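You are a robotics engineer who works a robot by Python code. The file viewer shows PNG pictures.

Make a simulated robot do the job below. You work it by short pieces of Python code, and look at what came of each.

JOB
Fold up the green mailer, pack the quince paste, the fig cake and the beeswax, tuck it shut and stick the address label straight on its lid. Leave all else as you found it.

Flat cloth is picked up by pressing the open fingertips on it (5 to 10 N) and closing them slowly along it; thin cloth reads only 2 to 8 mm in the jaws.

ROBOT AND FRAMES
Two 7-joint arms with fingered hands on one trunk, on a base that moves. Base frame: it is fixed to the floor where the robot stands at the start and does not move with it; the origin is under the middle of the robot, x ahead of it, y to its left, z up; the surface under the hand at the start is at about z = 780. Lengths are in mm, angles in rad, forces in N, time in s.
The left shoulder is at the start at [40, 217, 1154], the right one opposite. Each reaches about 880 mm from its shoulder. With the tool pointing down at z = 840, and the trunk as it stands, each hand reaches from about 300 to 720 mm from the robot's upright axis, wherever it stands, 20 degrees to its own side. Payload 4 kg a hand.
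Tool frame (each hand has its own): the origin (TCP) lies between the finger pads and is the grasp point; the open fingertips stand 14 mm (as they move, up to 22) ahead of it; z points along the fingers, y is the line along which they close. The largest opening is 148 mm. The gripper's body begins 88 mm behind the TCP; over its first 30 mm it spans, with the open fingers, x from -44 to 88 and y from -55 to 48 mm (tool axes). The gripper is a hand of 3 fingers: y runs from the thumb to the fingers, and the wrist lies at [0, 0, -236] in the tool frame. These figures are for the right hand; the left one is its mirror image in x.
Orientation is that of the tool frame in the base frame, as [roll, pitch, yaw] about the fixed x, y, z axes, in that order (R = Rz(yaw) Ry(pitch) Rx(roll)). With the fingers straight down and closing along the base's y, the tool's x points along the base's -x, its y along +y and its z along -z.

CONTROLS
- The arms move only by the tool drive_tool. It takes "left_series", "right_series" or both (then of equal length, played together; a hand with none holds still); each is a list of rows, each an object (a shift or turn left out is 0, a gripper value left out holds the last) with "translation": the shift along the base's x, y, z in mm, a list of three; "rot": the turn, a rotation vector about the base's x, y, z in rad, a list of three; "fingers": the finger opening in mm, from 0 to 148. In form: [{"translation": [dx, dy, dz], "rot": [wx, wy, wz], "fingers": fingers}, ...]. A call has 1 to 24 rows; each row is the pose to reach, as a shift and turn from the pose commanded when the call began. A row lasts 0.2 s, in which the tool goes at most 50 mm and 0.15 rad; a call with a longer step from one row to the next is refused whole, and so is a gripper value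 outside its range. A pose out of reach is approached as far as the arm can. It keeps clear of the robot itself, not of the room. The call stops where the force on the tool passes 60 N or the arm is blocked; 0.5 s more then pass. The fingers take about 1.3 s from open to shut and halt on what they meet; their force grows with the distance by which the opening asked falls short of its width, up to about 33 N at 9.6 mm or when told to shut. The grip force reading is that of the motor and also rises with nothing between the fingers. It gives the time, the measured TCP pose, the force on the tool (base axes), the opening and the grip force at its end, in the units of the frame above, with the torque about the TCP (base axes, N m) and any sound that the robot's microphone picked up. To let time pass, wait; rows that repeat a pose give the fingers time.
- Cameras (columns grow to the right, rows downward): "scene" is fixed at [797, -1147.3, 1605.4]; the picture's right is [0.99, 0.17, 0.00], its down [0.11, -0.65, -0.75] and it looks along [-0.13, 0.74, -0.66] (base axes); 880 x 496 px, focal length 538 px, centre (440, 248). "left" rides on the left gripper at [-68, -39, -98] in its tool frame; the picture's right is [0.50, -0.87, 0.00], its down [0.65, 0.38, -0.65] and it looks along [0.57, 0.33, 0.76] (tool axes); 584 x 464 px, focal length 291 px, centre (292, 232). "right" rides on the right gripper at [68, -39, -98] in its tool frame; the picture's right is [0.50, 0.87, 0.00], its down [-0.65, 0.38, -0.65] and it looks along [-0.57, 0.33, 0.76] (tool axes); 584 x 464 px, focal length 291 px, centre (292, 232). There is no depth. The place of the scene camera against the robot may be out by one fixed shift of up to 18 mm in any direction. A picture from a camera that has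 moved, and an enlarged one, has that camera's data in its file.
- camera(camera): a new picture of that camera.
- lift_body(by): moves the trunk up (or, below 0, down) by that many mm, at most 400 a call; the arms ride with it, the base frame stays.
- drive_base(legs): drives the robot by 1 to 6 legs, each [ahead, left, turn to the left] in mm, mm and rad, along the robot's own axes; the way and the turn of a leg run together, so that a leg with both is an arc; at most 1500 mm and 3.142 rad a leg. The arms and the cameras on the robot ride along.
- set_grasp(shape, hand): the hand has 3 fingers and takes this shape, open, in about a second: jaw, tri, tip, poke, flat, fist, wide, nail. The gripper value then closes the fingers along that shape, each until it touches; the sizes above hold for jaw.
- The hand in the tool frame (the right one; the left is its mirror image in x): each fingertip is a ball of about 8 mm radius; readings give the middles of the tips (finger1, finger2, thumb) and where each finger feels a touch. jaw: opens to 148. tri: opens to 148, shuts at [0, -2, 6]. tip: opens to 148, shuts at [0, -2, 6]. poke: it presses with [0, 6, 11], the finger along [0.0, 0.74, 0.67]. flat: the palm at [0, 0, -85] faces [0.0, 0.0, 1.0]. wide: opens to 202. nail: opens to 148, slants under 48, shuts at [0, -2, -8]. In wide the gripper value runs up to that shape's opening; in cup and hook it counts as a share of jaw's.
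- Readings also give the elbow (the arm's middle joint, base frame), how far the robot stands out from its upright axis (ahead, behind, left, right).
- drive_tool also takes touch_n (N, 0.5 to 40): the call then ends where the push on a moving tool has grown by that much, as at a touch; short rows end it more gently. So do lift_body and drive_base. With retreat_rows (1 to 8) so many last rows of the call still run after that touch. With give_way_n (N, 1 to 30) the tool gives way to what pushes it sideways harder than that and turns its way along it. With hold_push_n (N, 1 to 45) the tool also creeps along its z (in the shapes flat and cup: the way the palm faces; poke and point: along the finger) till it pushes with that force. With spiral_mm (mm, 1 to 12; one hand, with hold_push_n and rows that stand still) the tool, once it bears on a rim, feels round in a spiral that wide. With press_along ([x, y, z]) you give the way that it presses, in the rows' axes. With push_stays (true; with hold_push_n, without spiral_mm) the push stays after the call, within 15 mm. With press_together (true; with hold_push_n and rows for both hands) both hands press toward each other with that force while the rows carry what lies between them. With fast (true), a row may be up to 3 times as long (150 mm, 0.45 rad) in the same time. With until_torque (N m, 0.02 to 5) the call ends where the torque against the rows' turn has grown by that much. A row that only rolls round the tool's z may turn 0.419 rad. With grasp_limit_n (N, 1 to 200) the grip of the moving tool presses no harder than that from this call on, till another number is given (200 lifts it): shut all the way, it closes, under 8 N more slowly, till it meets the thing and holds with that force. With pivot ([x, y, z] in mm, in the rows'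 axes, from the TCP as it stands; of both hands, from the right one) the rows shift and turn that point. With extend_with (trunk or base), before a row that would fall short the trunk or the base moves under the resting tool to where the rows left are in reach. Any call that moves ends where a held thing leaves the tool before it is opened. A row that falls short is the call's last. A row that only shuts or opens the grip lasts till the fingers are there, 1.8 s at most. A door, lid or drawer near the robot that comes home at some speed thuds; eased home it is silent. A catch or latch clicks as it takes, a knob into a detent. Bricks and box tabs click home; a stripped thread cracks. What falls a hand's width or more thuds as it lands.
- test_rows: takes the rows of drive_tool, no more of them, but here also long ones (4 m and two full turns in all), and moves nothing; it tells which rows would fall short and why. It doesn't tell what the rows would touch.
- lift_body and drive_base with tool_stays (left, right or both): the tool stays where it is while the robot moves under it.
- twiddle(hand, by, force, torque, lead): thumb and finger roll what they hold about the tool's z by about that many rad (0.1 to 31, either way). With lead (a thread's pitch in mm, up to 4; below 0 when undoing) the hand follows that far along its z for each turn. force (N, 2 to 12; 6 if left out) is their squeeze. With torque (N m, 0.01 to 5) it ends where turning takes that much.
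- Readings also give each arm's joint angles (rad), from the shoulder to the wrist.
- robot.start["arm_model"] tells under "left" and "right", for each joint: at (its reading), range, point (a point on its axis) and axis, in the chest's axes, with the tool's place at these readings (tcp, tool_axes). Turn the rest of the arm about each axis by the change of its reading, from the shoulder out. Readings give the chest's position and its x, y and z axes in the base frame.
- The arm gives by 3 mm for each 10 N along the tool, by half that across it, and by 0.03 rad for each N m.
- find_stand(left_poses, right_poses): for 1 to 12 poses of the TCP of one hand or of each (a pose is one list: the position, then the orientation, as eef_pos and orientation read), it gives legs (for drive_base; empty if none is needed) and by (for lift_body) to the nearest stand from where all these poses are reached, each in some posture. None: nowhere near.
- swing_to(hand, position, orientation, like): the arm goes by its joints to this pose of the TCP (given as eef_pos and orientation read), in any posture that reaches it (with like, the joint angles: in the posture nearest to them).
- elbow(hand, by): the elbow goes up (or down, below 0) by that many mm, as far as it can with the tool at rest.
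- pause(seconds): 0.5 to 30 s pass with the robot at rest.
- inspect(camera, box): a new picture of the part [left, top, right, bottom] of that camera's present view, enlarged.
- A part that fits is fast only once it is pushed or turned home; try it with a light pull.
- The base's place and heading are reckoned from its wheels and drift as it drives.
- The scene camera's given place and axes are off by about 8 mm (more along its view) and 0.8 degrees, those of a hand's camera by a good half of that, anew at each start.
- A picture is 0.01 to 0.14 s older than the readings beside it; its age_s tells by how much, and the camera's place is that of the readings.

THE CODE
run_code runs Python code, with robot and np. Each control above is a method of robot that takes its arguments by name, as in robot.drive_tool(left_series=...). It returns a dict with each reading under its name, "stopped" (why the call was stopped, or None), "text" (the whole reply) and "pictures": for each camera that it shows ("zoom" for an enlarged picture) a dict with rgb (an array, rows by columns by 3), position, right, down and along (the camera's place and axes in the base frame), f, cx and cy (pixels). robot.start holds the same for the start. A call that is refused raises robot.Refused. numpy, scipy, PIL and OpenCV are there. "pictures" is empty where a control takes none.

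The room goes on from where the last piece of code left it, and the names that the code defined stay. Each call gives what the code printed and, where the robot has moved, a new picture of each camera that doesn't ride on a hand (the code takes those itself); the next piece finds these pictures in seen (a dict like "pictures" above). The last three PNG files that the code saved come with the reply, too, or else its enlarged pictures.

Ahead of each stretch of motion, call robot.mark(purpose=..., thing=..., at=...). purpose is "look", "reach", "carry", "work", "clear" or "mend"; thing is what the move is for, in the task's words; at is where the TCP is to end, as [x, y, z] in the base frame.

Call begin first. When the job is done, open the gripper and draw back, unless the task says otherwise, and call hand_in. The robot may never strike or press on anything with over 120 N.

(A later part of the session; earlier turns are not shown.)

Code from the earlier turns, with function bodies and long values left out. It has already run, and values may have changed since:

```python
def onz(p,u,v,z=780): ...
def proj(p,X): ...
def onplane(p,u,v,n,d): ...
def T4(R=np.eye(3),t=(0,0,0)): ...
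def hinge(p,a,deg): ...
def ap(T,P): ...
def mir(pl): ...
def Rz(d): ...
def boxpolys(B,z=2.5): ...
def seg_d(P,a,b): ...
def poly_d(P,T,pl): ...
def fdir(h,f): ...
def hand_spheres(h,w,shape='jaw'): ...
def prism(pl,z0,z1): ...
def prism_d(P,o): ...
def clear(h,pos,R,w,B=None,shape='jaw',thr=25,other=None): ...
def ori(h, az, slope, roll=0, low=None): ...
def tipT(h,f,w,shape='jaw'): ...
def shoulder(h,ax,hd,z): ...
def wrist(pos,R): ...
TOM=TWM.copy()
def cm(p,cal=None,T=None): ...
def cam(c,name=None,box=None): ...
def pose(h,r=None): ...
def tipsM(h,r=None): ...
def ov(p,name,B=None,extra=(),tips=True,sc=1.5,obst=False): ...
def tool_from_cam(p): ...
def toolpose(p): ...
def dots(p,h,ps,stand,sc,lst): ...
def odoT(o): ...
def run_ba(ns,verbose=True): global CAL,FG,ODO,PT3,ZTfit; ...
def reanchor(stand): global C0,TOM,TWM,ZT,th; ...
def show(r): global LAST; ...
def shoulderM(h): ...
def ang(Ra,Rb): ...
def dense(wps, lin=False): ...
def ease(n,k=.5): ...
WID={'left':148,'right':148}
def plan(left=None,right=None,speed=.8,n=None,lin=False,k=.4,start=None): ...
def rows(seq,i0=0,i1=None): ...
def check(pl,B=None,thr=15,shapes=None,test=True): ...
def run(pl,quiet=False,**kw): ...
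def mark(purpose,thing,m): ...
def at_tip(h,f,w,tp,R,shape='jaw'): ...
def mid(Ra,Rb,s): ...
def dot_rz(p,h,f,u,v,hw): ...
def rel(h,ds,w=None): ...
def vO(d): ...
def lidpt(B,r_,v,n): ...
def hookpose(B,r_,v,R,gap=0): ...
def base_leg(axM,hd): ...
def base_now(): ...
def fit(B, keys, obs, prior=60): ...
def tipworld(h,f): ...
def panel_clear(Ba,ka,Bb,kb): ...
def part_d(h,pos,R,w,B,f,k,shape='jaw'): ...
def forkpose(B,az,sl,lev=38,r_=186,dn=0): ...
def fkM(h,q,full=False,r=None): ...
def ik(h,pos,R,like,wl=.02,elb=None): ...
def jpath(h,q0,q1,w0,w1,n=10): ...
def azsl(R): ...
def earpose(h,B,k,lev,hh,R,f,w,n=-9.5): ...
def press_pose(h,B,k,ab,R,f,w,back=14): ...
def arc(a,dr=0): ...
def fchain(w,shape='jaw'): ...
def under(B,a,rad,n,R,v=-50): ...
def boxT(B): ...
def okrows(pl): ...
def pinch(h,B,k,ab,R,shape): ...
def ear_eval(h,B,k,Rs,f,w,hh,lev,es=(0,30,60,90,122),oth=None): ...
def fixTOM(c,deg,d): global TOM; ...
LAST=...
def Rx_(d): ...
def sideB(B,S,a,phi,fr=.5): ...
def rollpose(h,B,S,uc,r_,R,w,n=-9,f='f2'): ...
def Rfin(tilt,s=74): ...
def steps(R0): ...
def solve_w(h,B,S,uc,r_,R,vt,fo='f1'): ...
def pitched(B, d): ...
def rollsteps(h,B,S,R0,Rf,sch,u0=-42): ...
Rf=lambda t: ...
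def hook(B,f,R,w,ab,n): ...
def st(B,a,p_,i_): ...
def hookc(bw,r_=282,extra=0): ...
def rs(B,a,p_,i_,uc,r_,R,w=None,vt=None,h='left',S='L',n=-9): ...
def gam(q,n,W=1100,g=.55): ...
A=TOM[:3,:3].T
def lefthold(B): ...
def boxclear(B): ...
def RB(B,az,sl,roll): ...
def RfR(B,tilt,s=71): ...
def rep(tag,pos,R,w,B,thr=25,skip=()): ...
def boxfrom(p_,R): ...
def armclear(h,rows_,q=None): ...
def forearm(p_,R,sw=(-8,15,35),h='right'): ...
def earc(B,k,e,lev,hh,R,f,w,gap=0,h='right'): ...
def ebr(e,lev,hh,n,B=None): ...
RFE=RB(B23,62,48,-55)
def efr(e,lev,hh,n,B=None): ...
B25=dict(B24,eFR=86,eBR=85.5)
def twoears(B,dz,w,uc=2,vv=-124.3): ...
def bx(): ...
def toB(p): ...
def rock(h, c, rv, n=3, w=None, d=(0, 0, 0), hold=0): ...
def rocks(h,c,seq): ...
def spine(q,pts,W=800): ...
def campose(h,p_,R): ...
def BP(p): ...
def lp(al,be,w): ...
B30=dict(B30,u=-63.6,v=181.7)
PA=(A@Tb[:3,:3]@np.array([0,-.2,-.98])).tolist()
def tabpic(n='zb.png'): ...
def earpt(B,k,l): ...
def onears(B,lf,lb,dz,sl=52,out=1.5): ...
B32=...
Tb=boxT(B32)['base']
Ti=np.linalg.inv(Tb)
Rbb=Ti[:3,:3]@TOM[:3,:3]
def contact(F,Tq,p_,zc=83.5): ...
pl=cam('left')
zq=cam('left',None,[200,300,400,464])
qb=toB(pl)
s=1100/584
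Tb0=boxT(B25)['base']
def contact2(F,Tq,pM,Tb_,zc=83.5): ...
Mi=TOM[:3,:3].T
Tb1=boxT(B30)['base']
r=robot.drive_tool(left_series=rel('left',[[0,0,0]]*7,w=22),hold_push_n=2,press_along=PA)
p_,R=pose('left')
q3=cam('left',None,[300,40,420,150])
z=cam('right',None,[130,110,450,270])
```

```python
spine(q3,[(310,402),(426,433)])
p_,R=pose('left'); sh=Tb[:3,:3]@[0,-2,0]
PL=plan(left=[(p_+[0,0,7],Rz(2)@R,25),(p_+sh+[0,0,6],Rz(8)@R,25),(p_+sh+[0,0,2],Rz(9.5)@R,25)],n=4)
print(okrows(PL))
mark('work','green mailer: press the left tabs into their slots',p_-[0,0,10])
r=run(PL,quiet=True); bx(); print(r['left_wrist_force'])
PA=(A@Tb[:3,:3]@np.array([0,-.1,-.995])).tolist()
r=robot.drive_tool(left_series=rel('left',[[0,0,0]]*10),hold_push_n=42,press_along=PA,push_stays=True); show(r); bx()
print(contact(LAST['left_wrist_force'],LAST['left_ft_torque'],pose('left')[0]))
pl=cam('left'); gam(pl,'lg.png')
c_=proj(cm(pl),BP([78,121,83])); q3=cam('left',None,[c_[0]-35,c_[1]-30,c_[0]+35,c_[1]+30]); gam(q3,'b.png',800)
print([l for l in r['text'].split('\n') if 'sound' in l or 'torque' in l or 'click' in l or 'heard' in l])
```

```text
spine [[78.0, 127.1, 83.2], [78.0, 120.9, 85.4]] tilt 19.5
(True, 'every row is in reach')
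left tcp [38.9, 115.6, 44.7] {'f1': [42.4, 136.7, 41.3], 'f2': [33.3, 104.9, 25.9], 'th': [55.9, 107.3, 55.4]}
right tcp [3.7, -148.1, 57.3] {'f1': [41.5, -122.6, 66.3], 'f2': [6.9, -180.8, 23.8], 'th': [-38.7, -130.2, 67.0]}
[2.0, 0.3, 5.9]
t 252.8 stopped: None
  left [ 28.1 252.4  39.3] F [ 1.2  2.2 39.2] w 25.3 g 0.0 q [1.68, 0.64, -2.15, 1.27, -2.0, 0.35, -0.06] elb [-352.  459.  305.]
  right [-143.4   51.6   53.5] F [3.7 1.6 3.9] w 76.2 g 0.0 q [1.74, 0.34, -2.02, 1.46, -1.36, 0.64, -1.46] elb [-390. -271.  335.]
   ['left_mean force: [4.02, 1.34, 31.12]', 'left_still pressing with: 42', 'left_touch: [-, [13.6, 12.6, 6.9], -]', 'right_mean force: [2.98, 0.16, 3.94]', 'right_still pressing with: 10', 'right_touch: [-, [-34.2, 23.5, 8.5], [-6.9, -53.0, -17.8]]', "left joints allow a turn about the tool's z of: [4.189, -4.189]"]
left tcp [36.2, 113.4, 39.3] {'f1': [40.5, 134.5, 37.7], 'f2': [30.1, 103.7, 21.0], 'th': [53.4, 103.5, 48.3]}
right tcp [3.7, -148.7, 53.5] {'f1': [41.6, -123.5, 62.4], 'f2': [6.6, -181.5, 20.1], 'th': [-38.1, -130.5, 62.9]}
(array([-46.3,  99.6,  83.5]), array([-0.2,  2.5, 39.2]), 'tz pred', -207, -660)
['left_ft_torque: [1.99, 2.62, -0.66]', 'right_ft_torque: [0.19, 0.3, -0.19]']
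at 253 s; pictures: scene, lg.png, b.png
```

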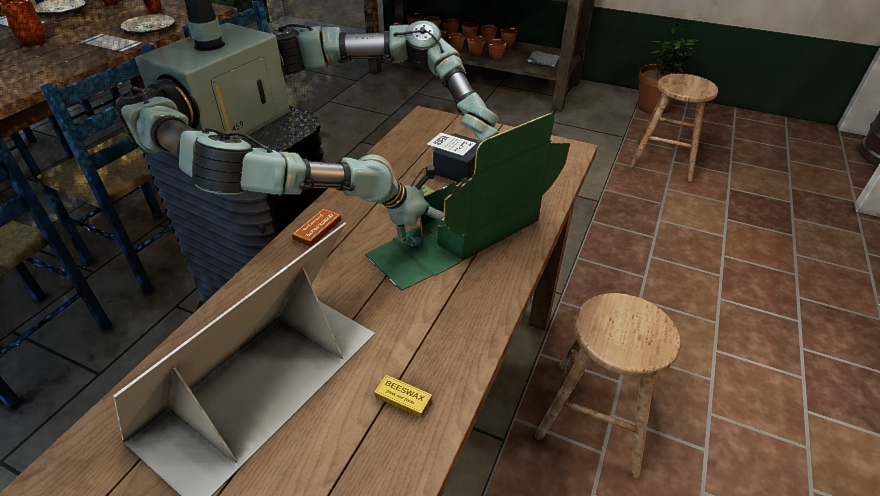

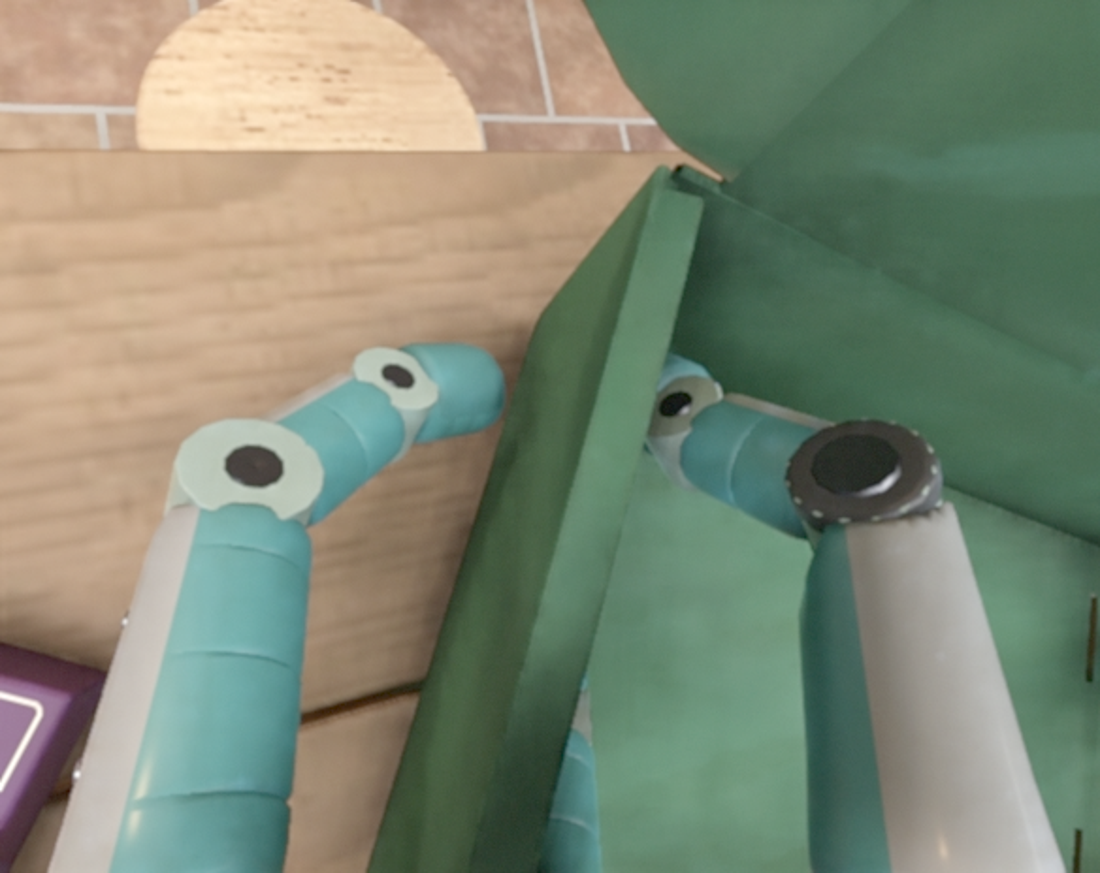

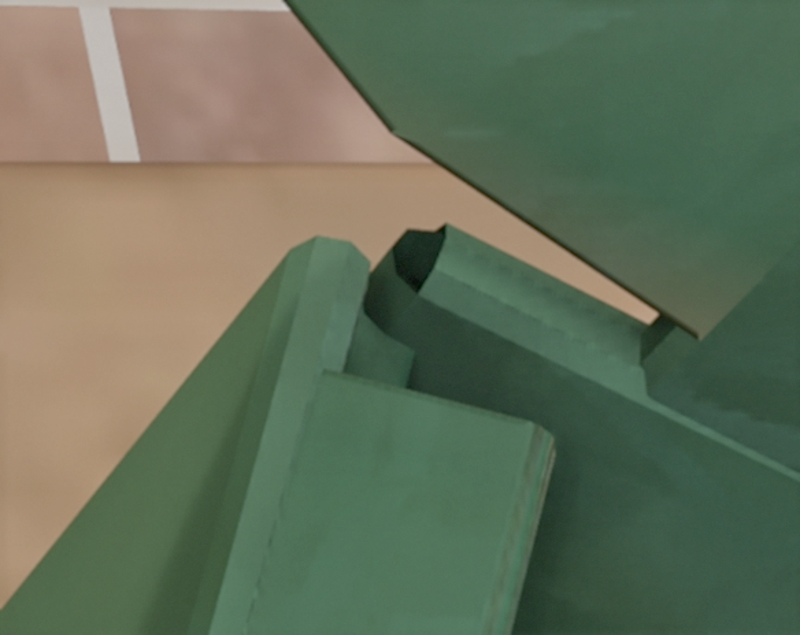

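```python
ps=cam('scene',None,[350,120,590,290]); gam(ps,'sg.png',1230,.7); pr=cam('right'); gam(pr,'rg.png')
print(LAST['text'])
```

```text
time_s: 252.8
left_eef_pos: [844.1, -9.5, 818.5]
left_orientation: [-2.396, 0.51, -2.749]
left_wrist_force: [1.7, 1.8, 39.2]
left_mean force: [4.02, 1.34, 31.12]
left_still pressing with: 42
left_ft_torque: [1.99, 2.62, -0.66]
left_width: 25.3
left_grip_force: 0.0
left_shape: jaw
left_fingertips: [[-17.9, 10.1, 6.8], [18.7, 9.1, 5.9], [-1.1, -20.9, 6.0]]
left_touch: [-, [13.6, 12.6, 6.9], -]
left_joint angles: [1.681, 0.644, -2.149, 1.272, -1.998, 0.347, -0.059]
left_elbow: [531.0, 289.1, 1084.7]
right_eef_pos: [626.0, -158.4, 832.7]
right_orientation: [-2.768, -0.554, 0.181]
right_wrist_force: [4.0, 0.6, 3.9]
right_mean force: [2.98, 0.16, 3.94]
right_still pressing with: 10
right_ft_torque: [0.19, 0.3, -0.19]
right_width: 76.2
right_grip_force: 0.0
right_shape: jaw
right_fingertips: [[39.7, 23.3, 6.0], [-40.2, 23.3, 6.3], [-0.1, -46.1, 6.1]]
right_touch: [-, [-34.2, 23.5, 8.5], [-6.9, -53.0, -17.8]]
right_joint angles: [1.735, 0.337, -2.021, 1.463, -1.361, 0.642, -1.456]
right_elbow: [304.0, -405.6, 1113.8]
left joints allow a turn about the tool's z of: [4.189, -4.189]
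trunk travel left (down, up): [-236.0, 270.0]
robot x, y, heading: [53.5, 25.0, -0.371]
stands out: [776.0, 276.0, 494.0, 390.0]
chest position: [53.9, 26.8, 1067.9]
chest axes: [[0.9321, -0.3621, -0.0003], [0.3621, 0.9321, 0.0009], [0.0, -0.0009, 1.0]]
at 253 s; pictures: sg.png, rg.png
```

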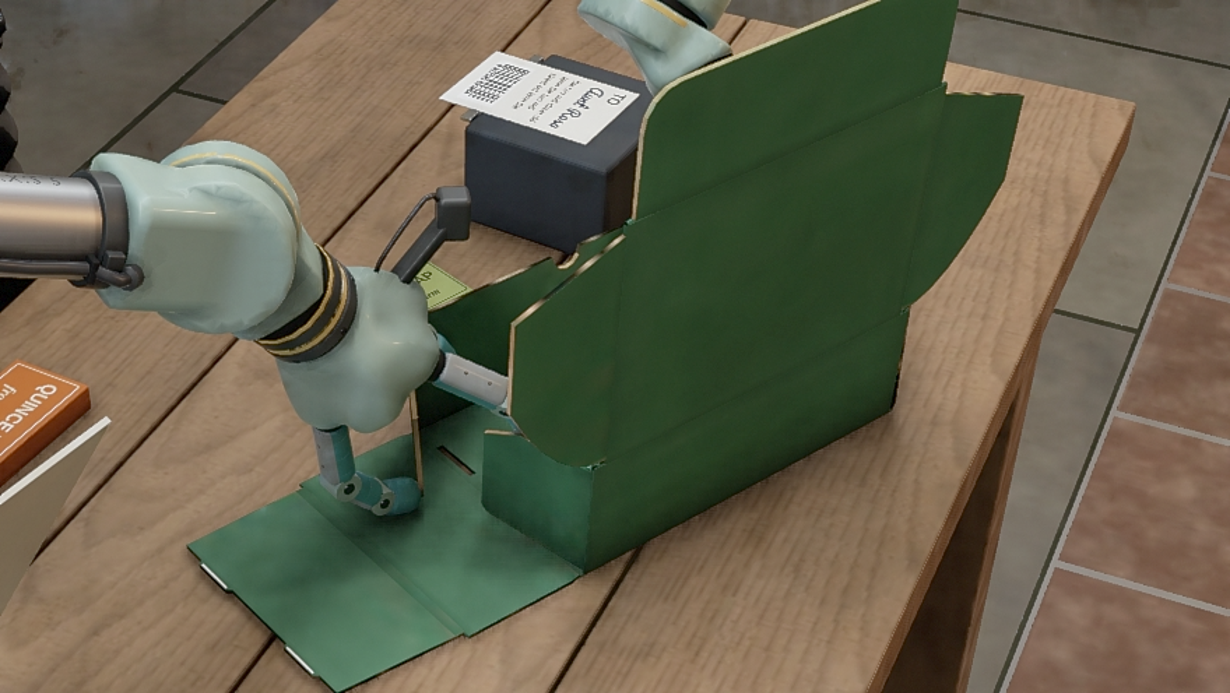

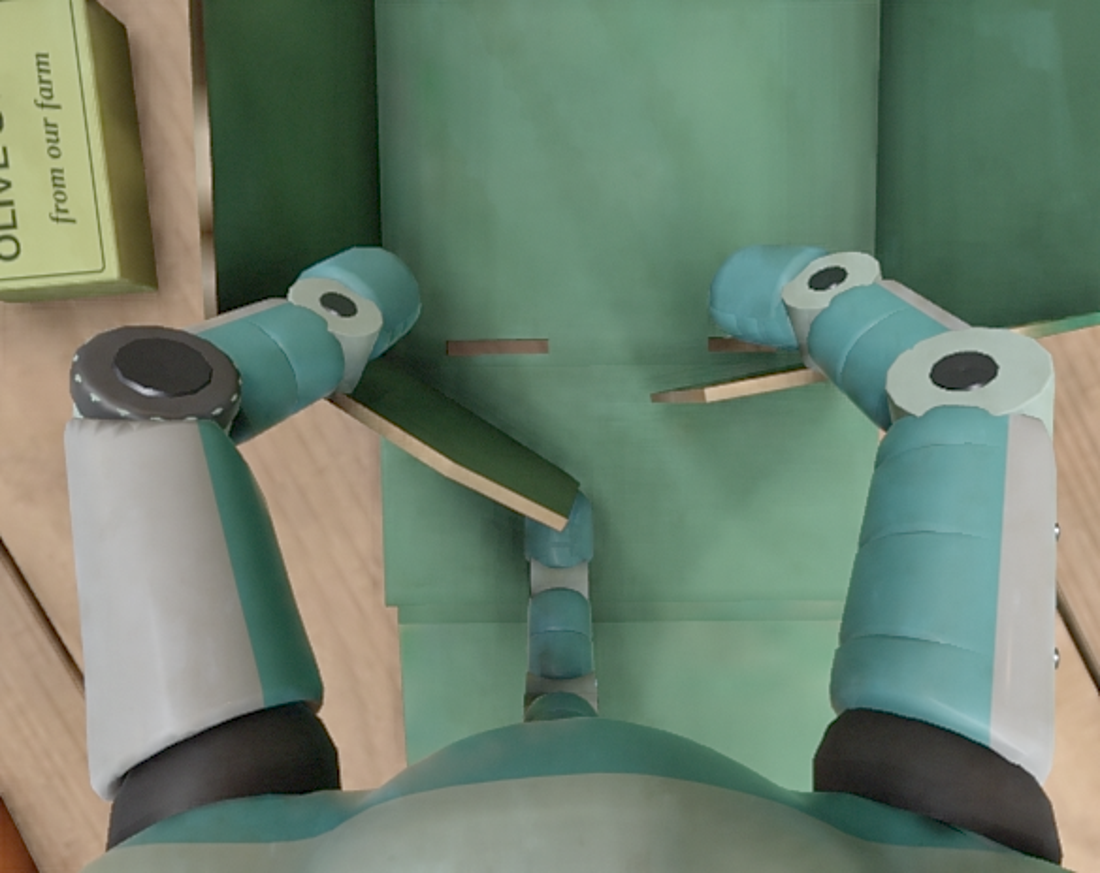

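```python
s=1100/584; s2=1230/880
B33=fit(dict(B32,yaw=-25,fw=85,bw=87,eFR=55,eBR=78),['u','v','yaw','fw','bw','eFR','eBR'],[(pr,s,'sR',(-82,-204.5,2.7),(385,605)),(pr,s,'base',(-26.8,-116.6,2.8),(548,339)),(pr,s,'base',(26.8,-116.6,2.8),(709,338)),(pr,s,'eFR',(-141.5,-198,1.4),(562,523)),(pr,s,'eFR',(-154.5,-174,1.4),(443,466)),(pr,s,'eBR',(141.5,-198,1.4),(704,395)),(pr,s,'eBR',(86,-197,1.4),(652,398)),
 (ps,s2,'iR',(-75,-288,2.7),(187,546)),(ps,s2,'sR',(82,-204.5,1),(466,637)),(ps,s2,'base',(82,124,0),(893,408)),(pl,s,'base',(82,124,0),(540,316)),(ps,s2,'lid',(317.5,114,0),(945,84))])
Tb=boxT(B33)['base']; Ti=np.linalg.inv(Tb); Rbb=Ti[:3,:3]@TOM[:3,:3]; B26=B33; bx()
ov(pr,'ro.png',B33,sc=1.8); ov(ps,'so.png',B33,sc=1.4,obst=True)
print(contact(LAST['left_wrist_force'],LAST['left_ft_torque'],pose('left')[0])); spine(q3,[(322,372),(533,422)])
print(RFE is not None, boxclear(B33))
```

```text
{'u': -60.8, 'v': 163.5, 'yaw': -27.7, 'fw': 84.0, 'bw': 87.8, 'eFR': 56.6, 'eBR': 78.6} res [-0.  -1.7 -0.7 -0.2  0.6 -0.2 -3.7 -0.9  1.4  0.3  1.1 -0.1  1.4 -0.3
 -0.2 -1.7  2.2 -0.1 -1.1  5.5  2.   6.4 -2.1  0.8]
left tcp [37.3, 120.1, 39.3] {'f1': [43.7, 140.7, 37.7], 'f2': [30.2, 111.0, 21.0], 'th': [53.4, 108.5, 48.3]}
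right tcp [-21.0, -137.5, 53.5] {'f1': [19.2, -116.1, 62.4], 'f2': [-21.4, -170.4, 20.1], 'th': [-60.8, -115.2, 62.9]}
(array([-46.2, 114.6,  83.5]), array([ 0. ,  2.5, 39.2]), 'tz pred', -207, -660)
spine [[78.0, 125.2, 81.6], [78.0, 119.2, 83.6]] tilt 17.8
True [(61, 'fw', 'disp'), (68, 'base', 'disp'), (69, 'eFL', 'disp'), (72, 'base', 'fig')]
at 253 s; pictures: ro.png, so.png
```

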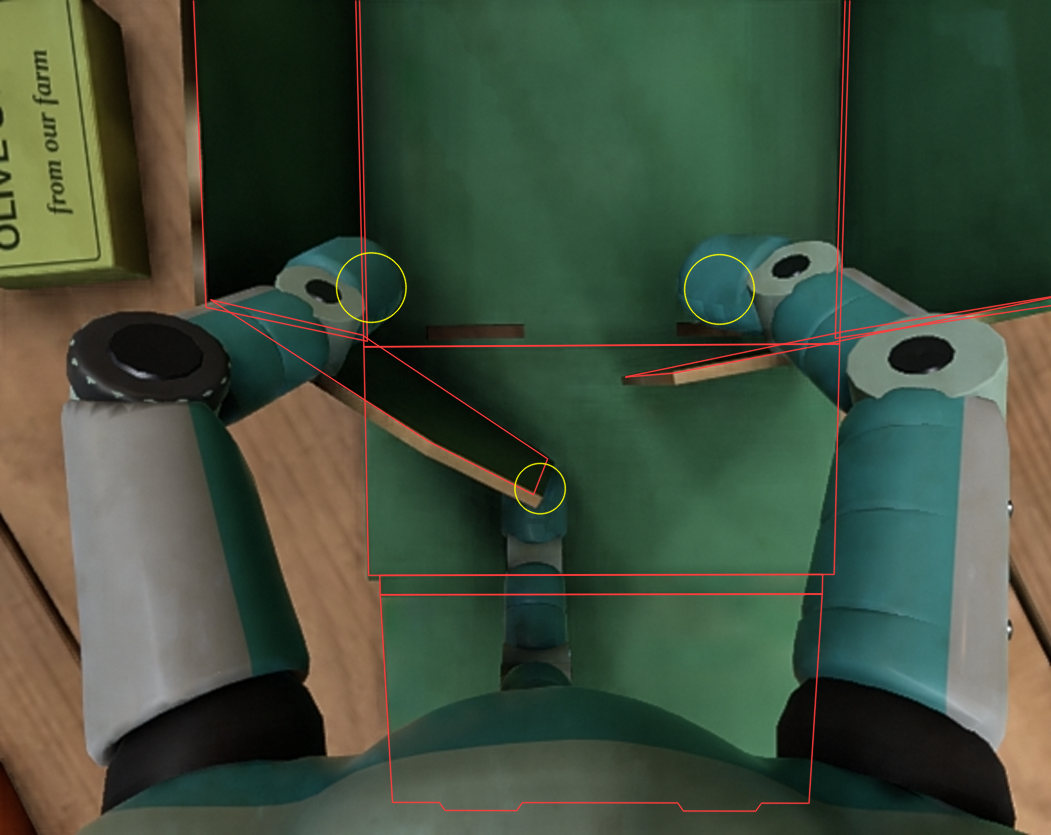

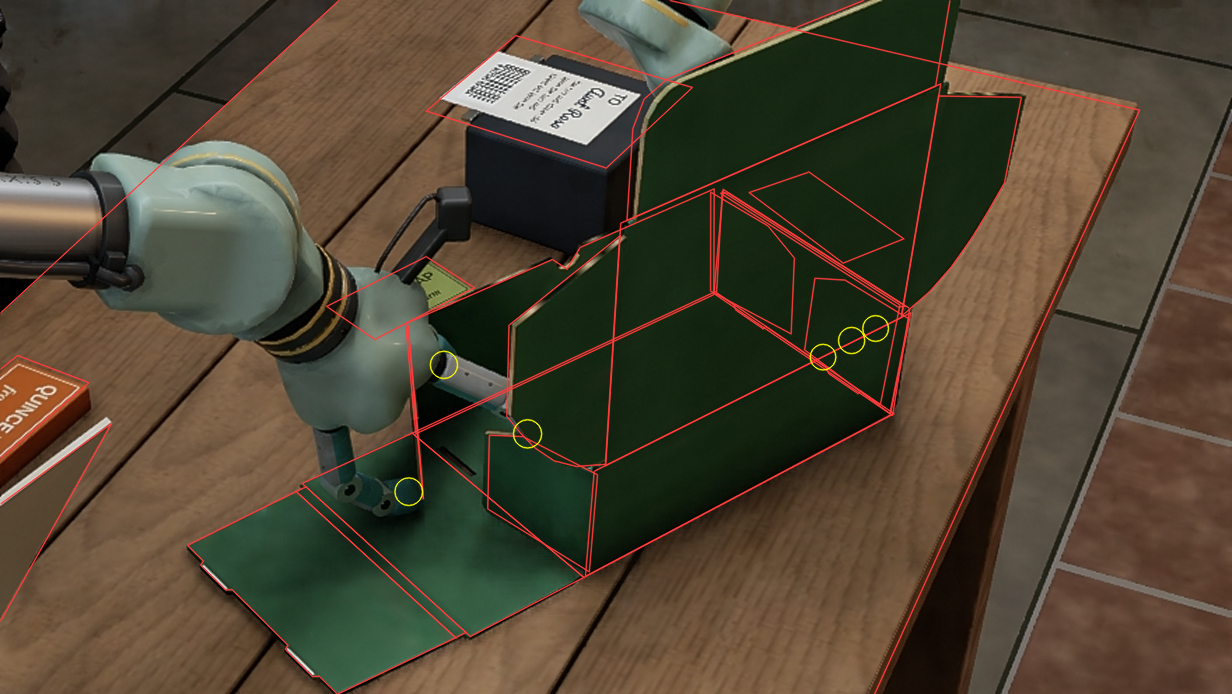

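```python
oL=('left',*pose('left'),25,'jaw'); p_,R=pose('right')
RFE=RB(B33,64,48,-55); wf=70
Bq=dict(B33,fw=84.5,bw=86,eBR=84)
W=[(p_+[0,0,34],R,76)]
for e,s_ in ((66,.35),(88,.65),(110,.9),(128,1)):
    Rq=mid(R,RFE,s_); W.append((earpose('right',dict(Bq,eFR=e),'eFR',60,54,Rq,'f2',wf,n=-9),Rq,wf))
for w_,e in zip(W,(58,66,88,110,128)): print(ap(Ti,w_[0]).round(),ap(Ti,w_[0]+w_[1]@tipT('right','f2',w_[2])).round(),forearm(w_[0],w_[1]),clear('right',*w_,dict(Bq,eFR=e),thr=14,other=oL)[:5])
```

```text
[ -21. -137.   87.] [ -21. -170.   55.] 90 [(-2, 'f2tip', 'eFR')]
[ -31. -126.   92.] [ -37. -155.   60.] 109 [(0, 'f2tip', 'eFR')]
[ -17. -107.   93.] [ -28. -134.   61.] 110 [(0, 'f2tip', 'eFR')]
[-13. -86.  94.] [ -27. -110.   61.] 112 [(0, 'f2tip', 'eFR')]
[-18. -69.  94.] [-34. -92.  60.] 115 [(0, 'f2tip', 'eFR')]
at 253 s; pictures: none, as the robot has not moved
```

```python
RL=RB(B33,64,34,-34); pL_=BP((2,0,82))
PL1=plan(right=W,speed=.55)
e_=W[-1]; PL2=plan(right=[(e_[0]+[0,0,40]+Tb[:3,:3]@[4,4,0],mid(RFE,RL,.15),66),(BP((-5,-25,122)),mid(RFE,RL,.7),56),(pL_,RL,50)],start={'right':PL1['right'][-1]})
check(PL1,None,thr=20); check(PL2,dict(Bq,eFR=128),thr=12,test=False); print(okrows({'right':PL1['right']+PL2['right'][1:]}))
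mark('mend','green mailer: front right ear folded back in',W[-1][0])
r=run(PL1); bx()
if not r['stopped']:
    mark('look','green mailer: left tabs and their slots',pL_); r=run(PL2); bx()
pr=cam('right'); ov(pr,'ro.png',Bq,sc=1.8); ps=cam('scene',None,[350,120,590,290]); ov(ps,'so.png',dict(Bq,eFR=85),sc=1.4)
```

```text
rows 8
right reach max 528 [((12, 0), ('f2tip', 'table'))]
every row is in reach
rows 5
right reach max 553 [((0, 0), ('f2tip', 'eFR'))]
(True, 'every row is in reach')
t 255.8 stopped: None
  left [ 28.6 251.6  40.8] F [-2.2  5.6 38.6] w 25.5 g 0.1 q [1.68, 0.65, -2.14, 1.28, -2.02, 0.34, -0.05] elb [-358.  458.  304.]
  right [-111.9  112.4   91.3] F [ 0.9 -1.4  0.3] w 69.8 g 0.0 q [1.9, 0.11, -2.17, 1.51, -1.98, 0.56, -0.15] elb [-380. -190.  388.]
   ['left_still pressing with: 42', 'left_touch: [-, [13.6, 15.3, 6.3], -]', 'right_touch: [-, [-39.2, 18.1, 11.5], -]', "right joints allow a turn about the tool's z of: [4.014, -3.316]"]
left tcp [38.1, 119.6, 40.8] {'f1': [44.8, 140.2, 39.3], 'f2': [30.2, 111.4, 20.9], 'th': [53.9, 107.9, 50.1]}
right tcp [-21.4, -69.0, 91.3] {'f1': [20.9, -71.3, 99.5], 'f2': [-35.6, -93.0, 58.8], 'th': [-43.6, -33.7, 103.0]}
t 257.3 stopped: None
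  left [ 28.9 251.3  41.1] F [-4.2  6.7 38. ] w 25.6 g 0.0 q [1.67, 0.65, -2.13, 1.28, -2.03, 0.34, -0.04] elb [-355.  461.  303.]
  right [-62.3 163.4  80.1] F [ 0.2  1.  -0.2] w 50.2 g 0.0 q [1.62, 0.08, -1.92, 1.33, -2.49, 0.59, 0.38] elb [-365. -177.  297.]
   ['left_still pressing with: 42', 'left_touch: [-, [14.1, 14.5, 6.0], -]', "right joints allow a turn about the tool's z of: [3.491, -4.363]"]
left tcp [38.6, 119.5, 41.1] {'f1': [45.3, 140.0, 39.6], 'f2': [30.7, 111.4, 21.1], 'th': [54.3, 107.7, 50.4]}
right tcp [-1.2, -0.8, 80.1] {'f1': [32.2, -9.4, 79.0], 'f2': [-19.3, -5.7, 51.6], 'th': [-8.6, 25.4, 99.6]}
at 257 s; pictures: scene, ro.png, so.png
```

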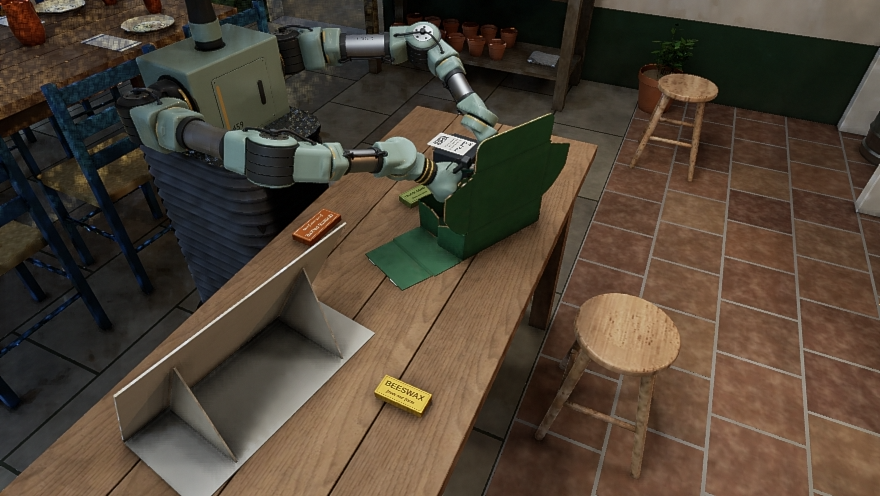

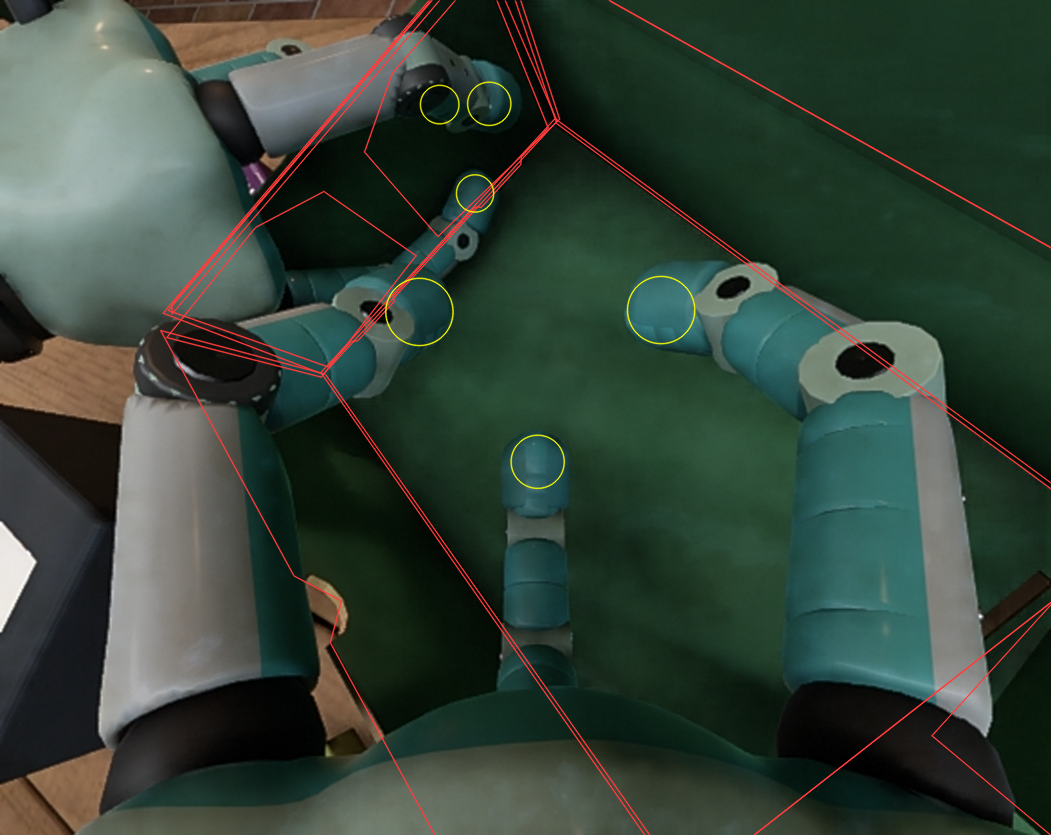

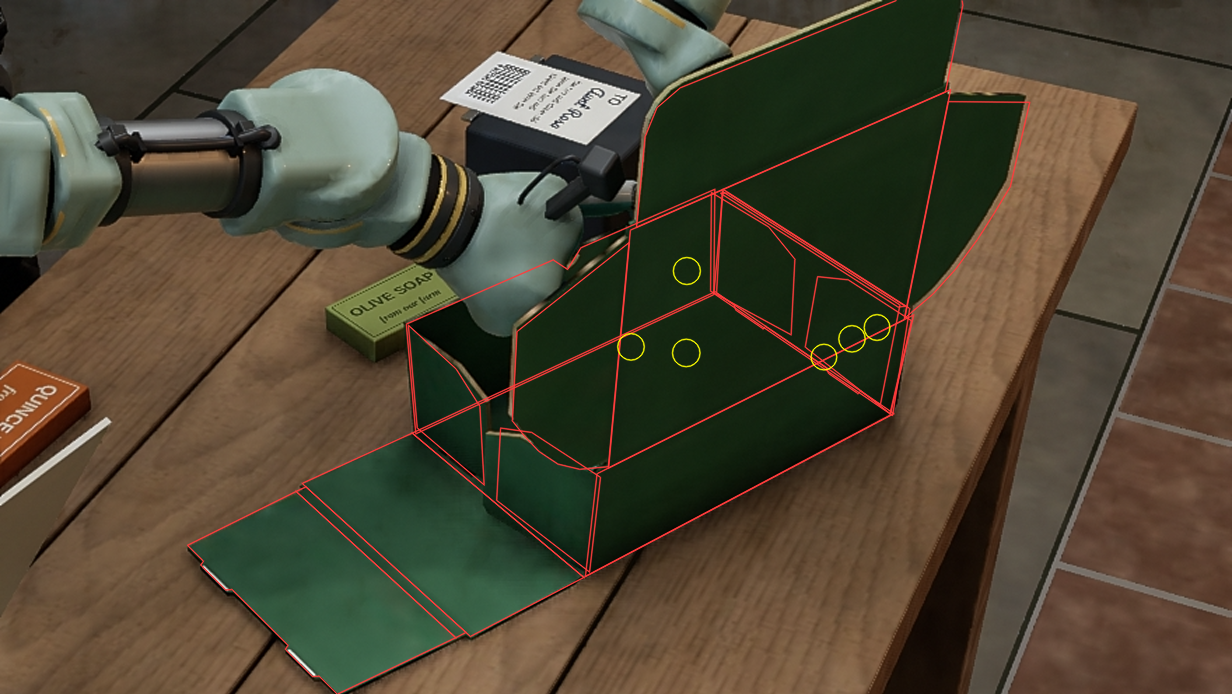

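```python
def tabz(n='zg.png',hw=16,uu=54):
    c_=proj(cm(cam('right')),BP([uu,117,3])); q=cam('right',None,[c_[0]-hw,c_[1]-hw*.8,c_[0]+hw,c_[1]+hw*.8]); gam(q,n,900,.38); return q
zg=tabz(); zw=tabz('zw.png',45)
```

```text
at 257 s; pictures: zg.png, zw.png
```

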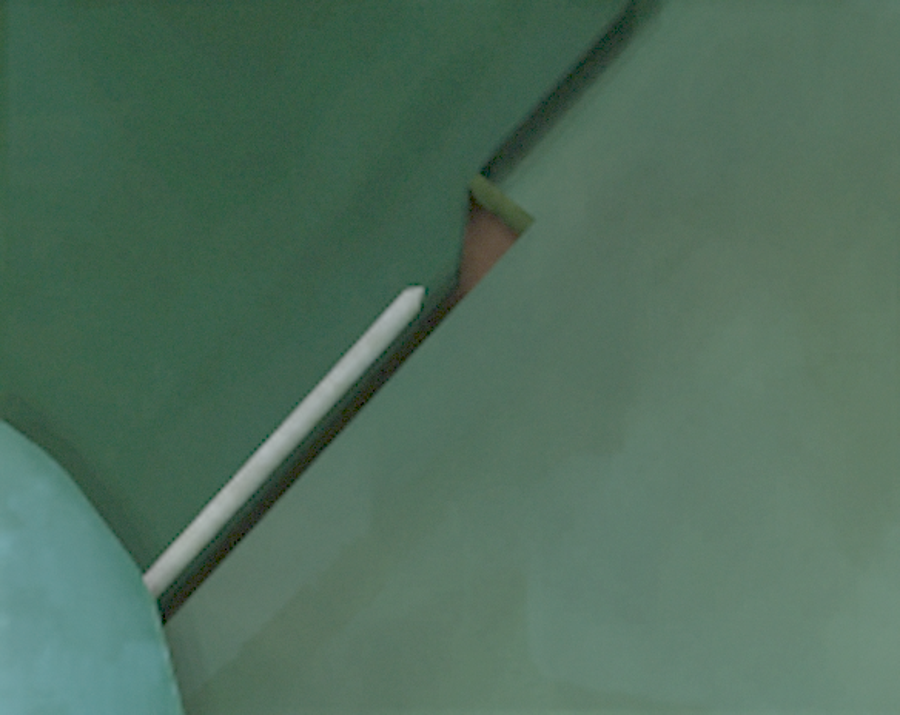

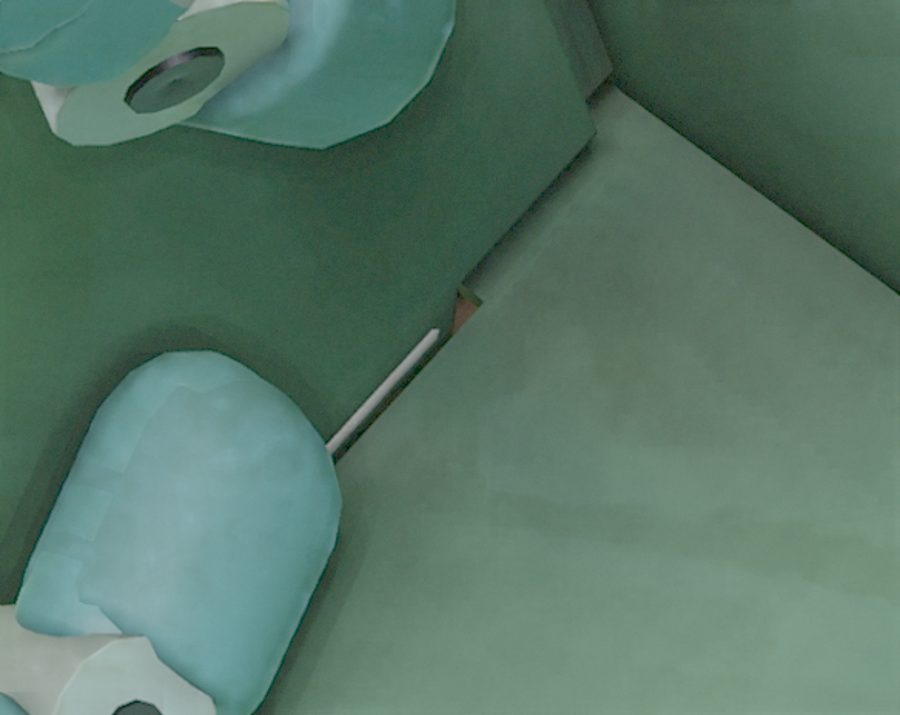

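```python
print([np.round(c_,1) for c_ in fchain(50)])
mark('reach','green mailer: inner edge of the left ridge, with the thumb',BP([-15,119,82]))
r=robot.drive_tool(left_series=[dict(translation=(A@np.array([0,0,z_])).tolist(),fingers=w_) for z_,w_ in ((12,32),(28,40),(45,44),(60,46))]); WID['left']=46; show(r); bx()
zg=tabz(); pl=cam('left'); ov(pl,'lo.png',B33,sc=1.8)
p_,R=pose('left'); Rb_=Ti[:3,:3]@R; print(np.degrees(np.arctan2(Rb_[1,2],Rb_[0,2])),np.degrees(np.arcsin(-Rb_[2,2])))
```

```text
[array([ 38., -90.]), array([ 52.9, -42.3]), array([ 42.6, -13.5]), array([33.,  6.])]
t 259.4 stopped: None
  left [ 29.7 248.8  64.8] F [-0.1 -0.8  0.5] w 46.2 g 0.0 q [1.7, 0.7, -2.06, 1.34, -2.08, 0.4, 0.05] elb [-364.  475.  306.]
  right [-60.  164.4  77.1] F [-0.3 -0.6  0.1] w 50.2 g 0.0 q [1.64, 0.08, -1.92, 1.35, -2.5, 0.6, 0.39] elb [-364. -179.  298.]
   ["left joints allow a turn about the tool's z of: [4.189, -4.014]"]
left tcp [40.4, 117.6, 64.8] {'f1': [45.6, 148.5, 61.8], 'f2': [28.3, 103.5, 38.7], 'th': [61.4, 100.9, 81.9]}
right tcp [0.4, 1.2, 77.1] {'f1': [33.7, -7.4, 76.0], 'f2': [-17.4, -3.2, 49.4], 'th': [-7.0, 27.5, 96.6]}
1.823036464493773 37.030892933277755
at 259 s; pictures: scene, zg.png, lo.png
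```

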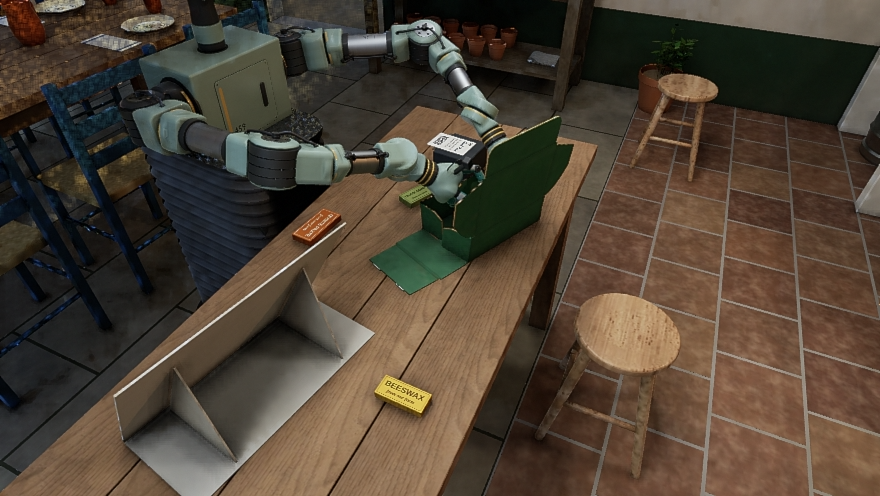

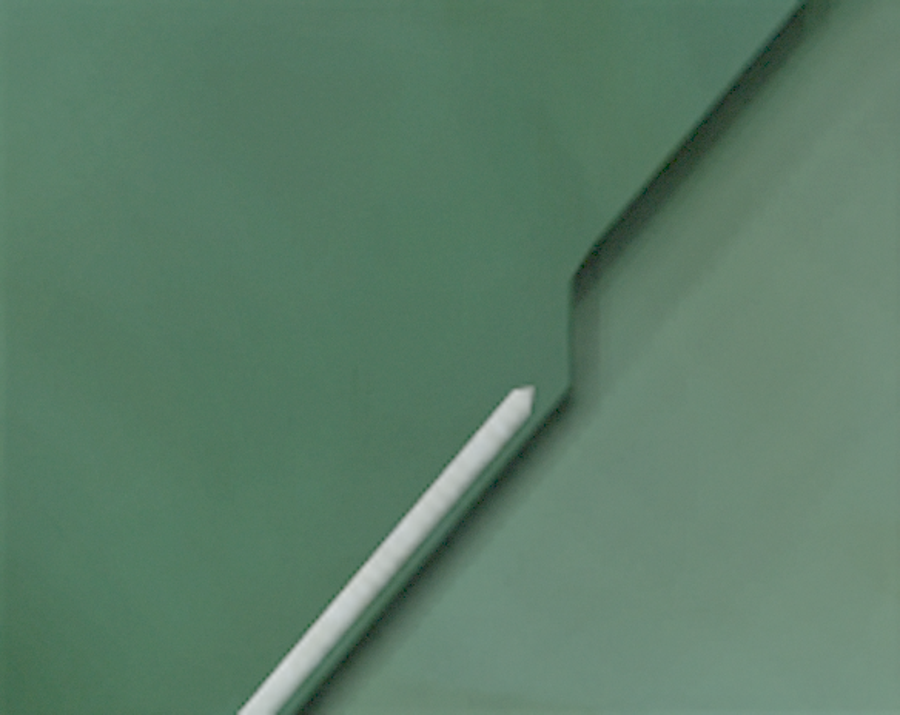

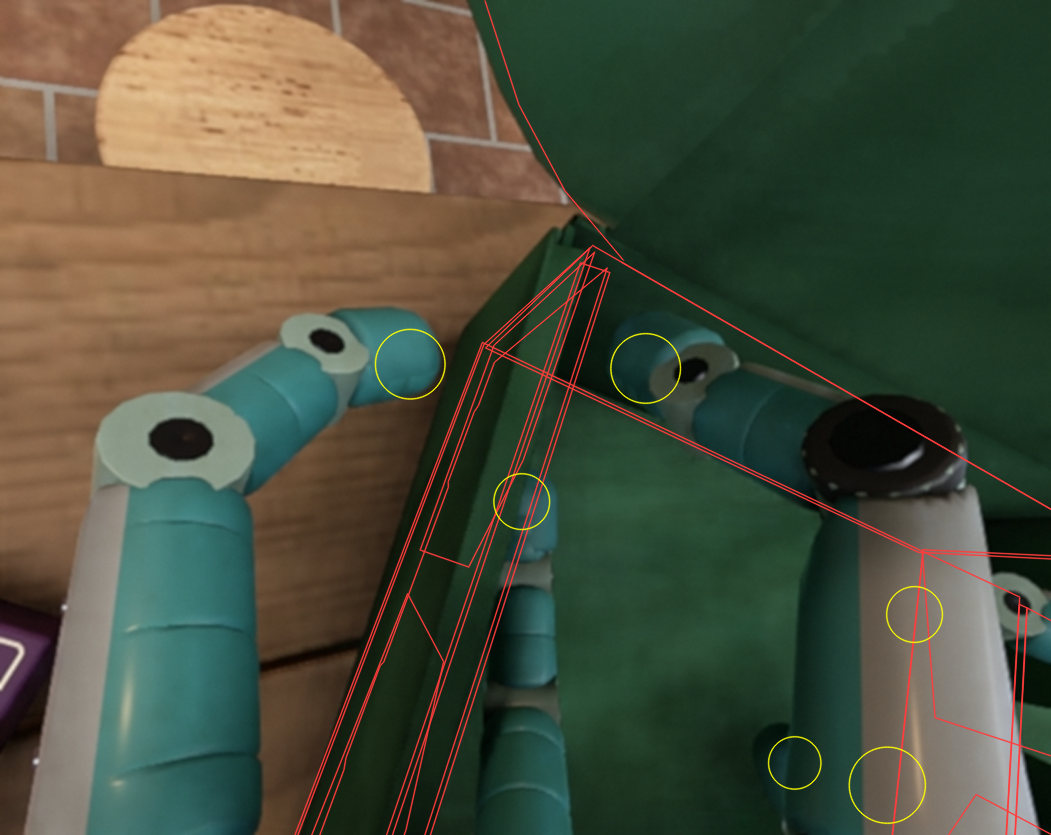

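```python
ps=cam('scene',None,[350,120,590,290]); gam(ps,'sg.png',1230,.7)
q3=cam('left',None,[240,110,360,200]); gam(q3,'b.png',1000,.45); zw=tabz('zw.png',45)
```

```text
at 259 s; pictures: sg.png, b.png, zw.png
```

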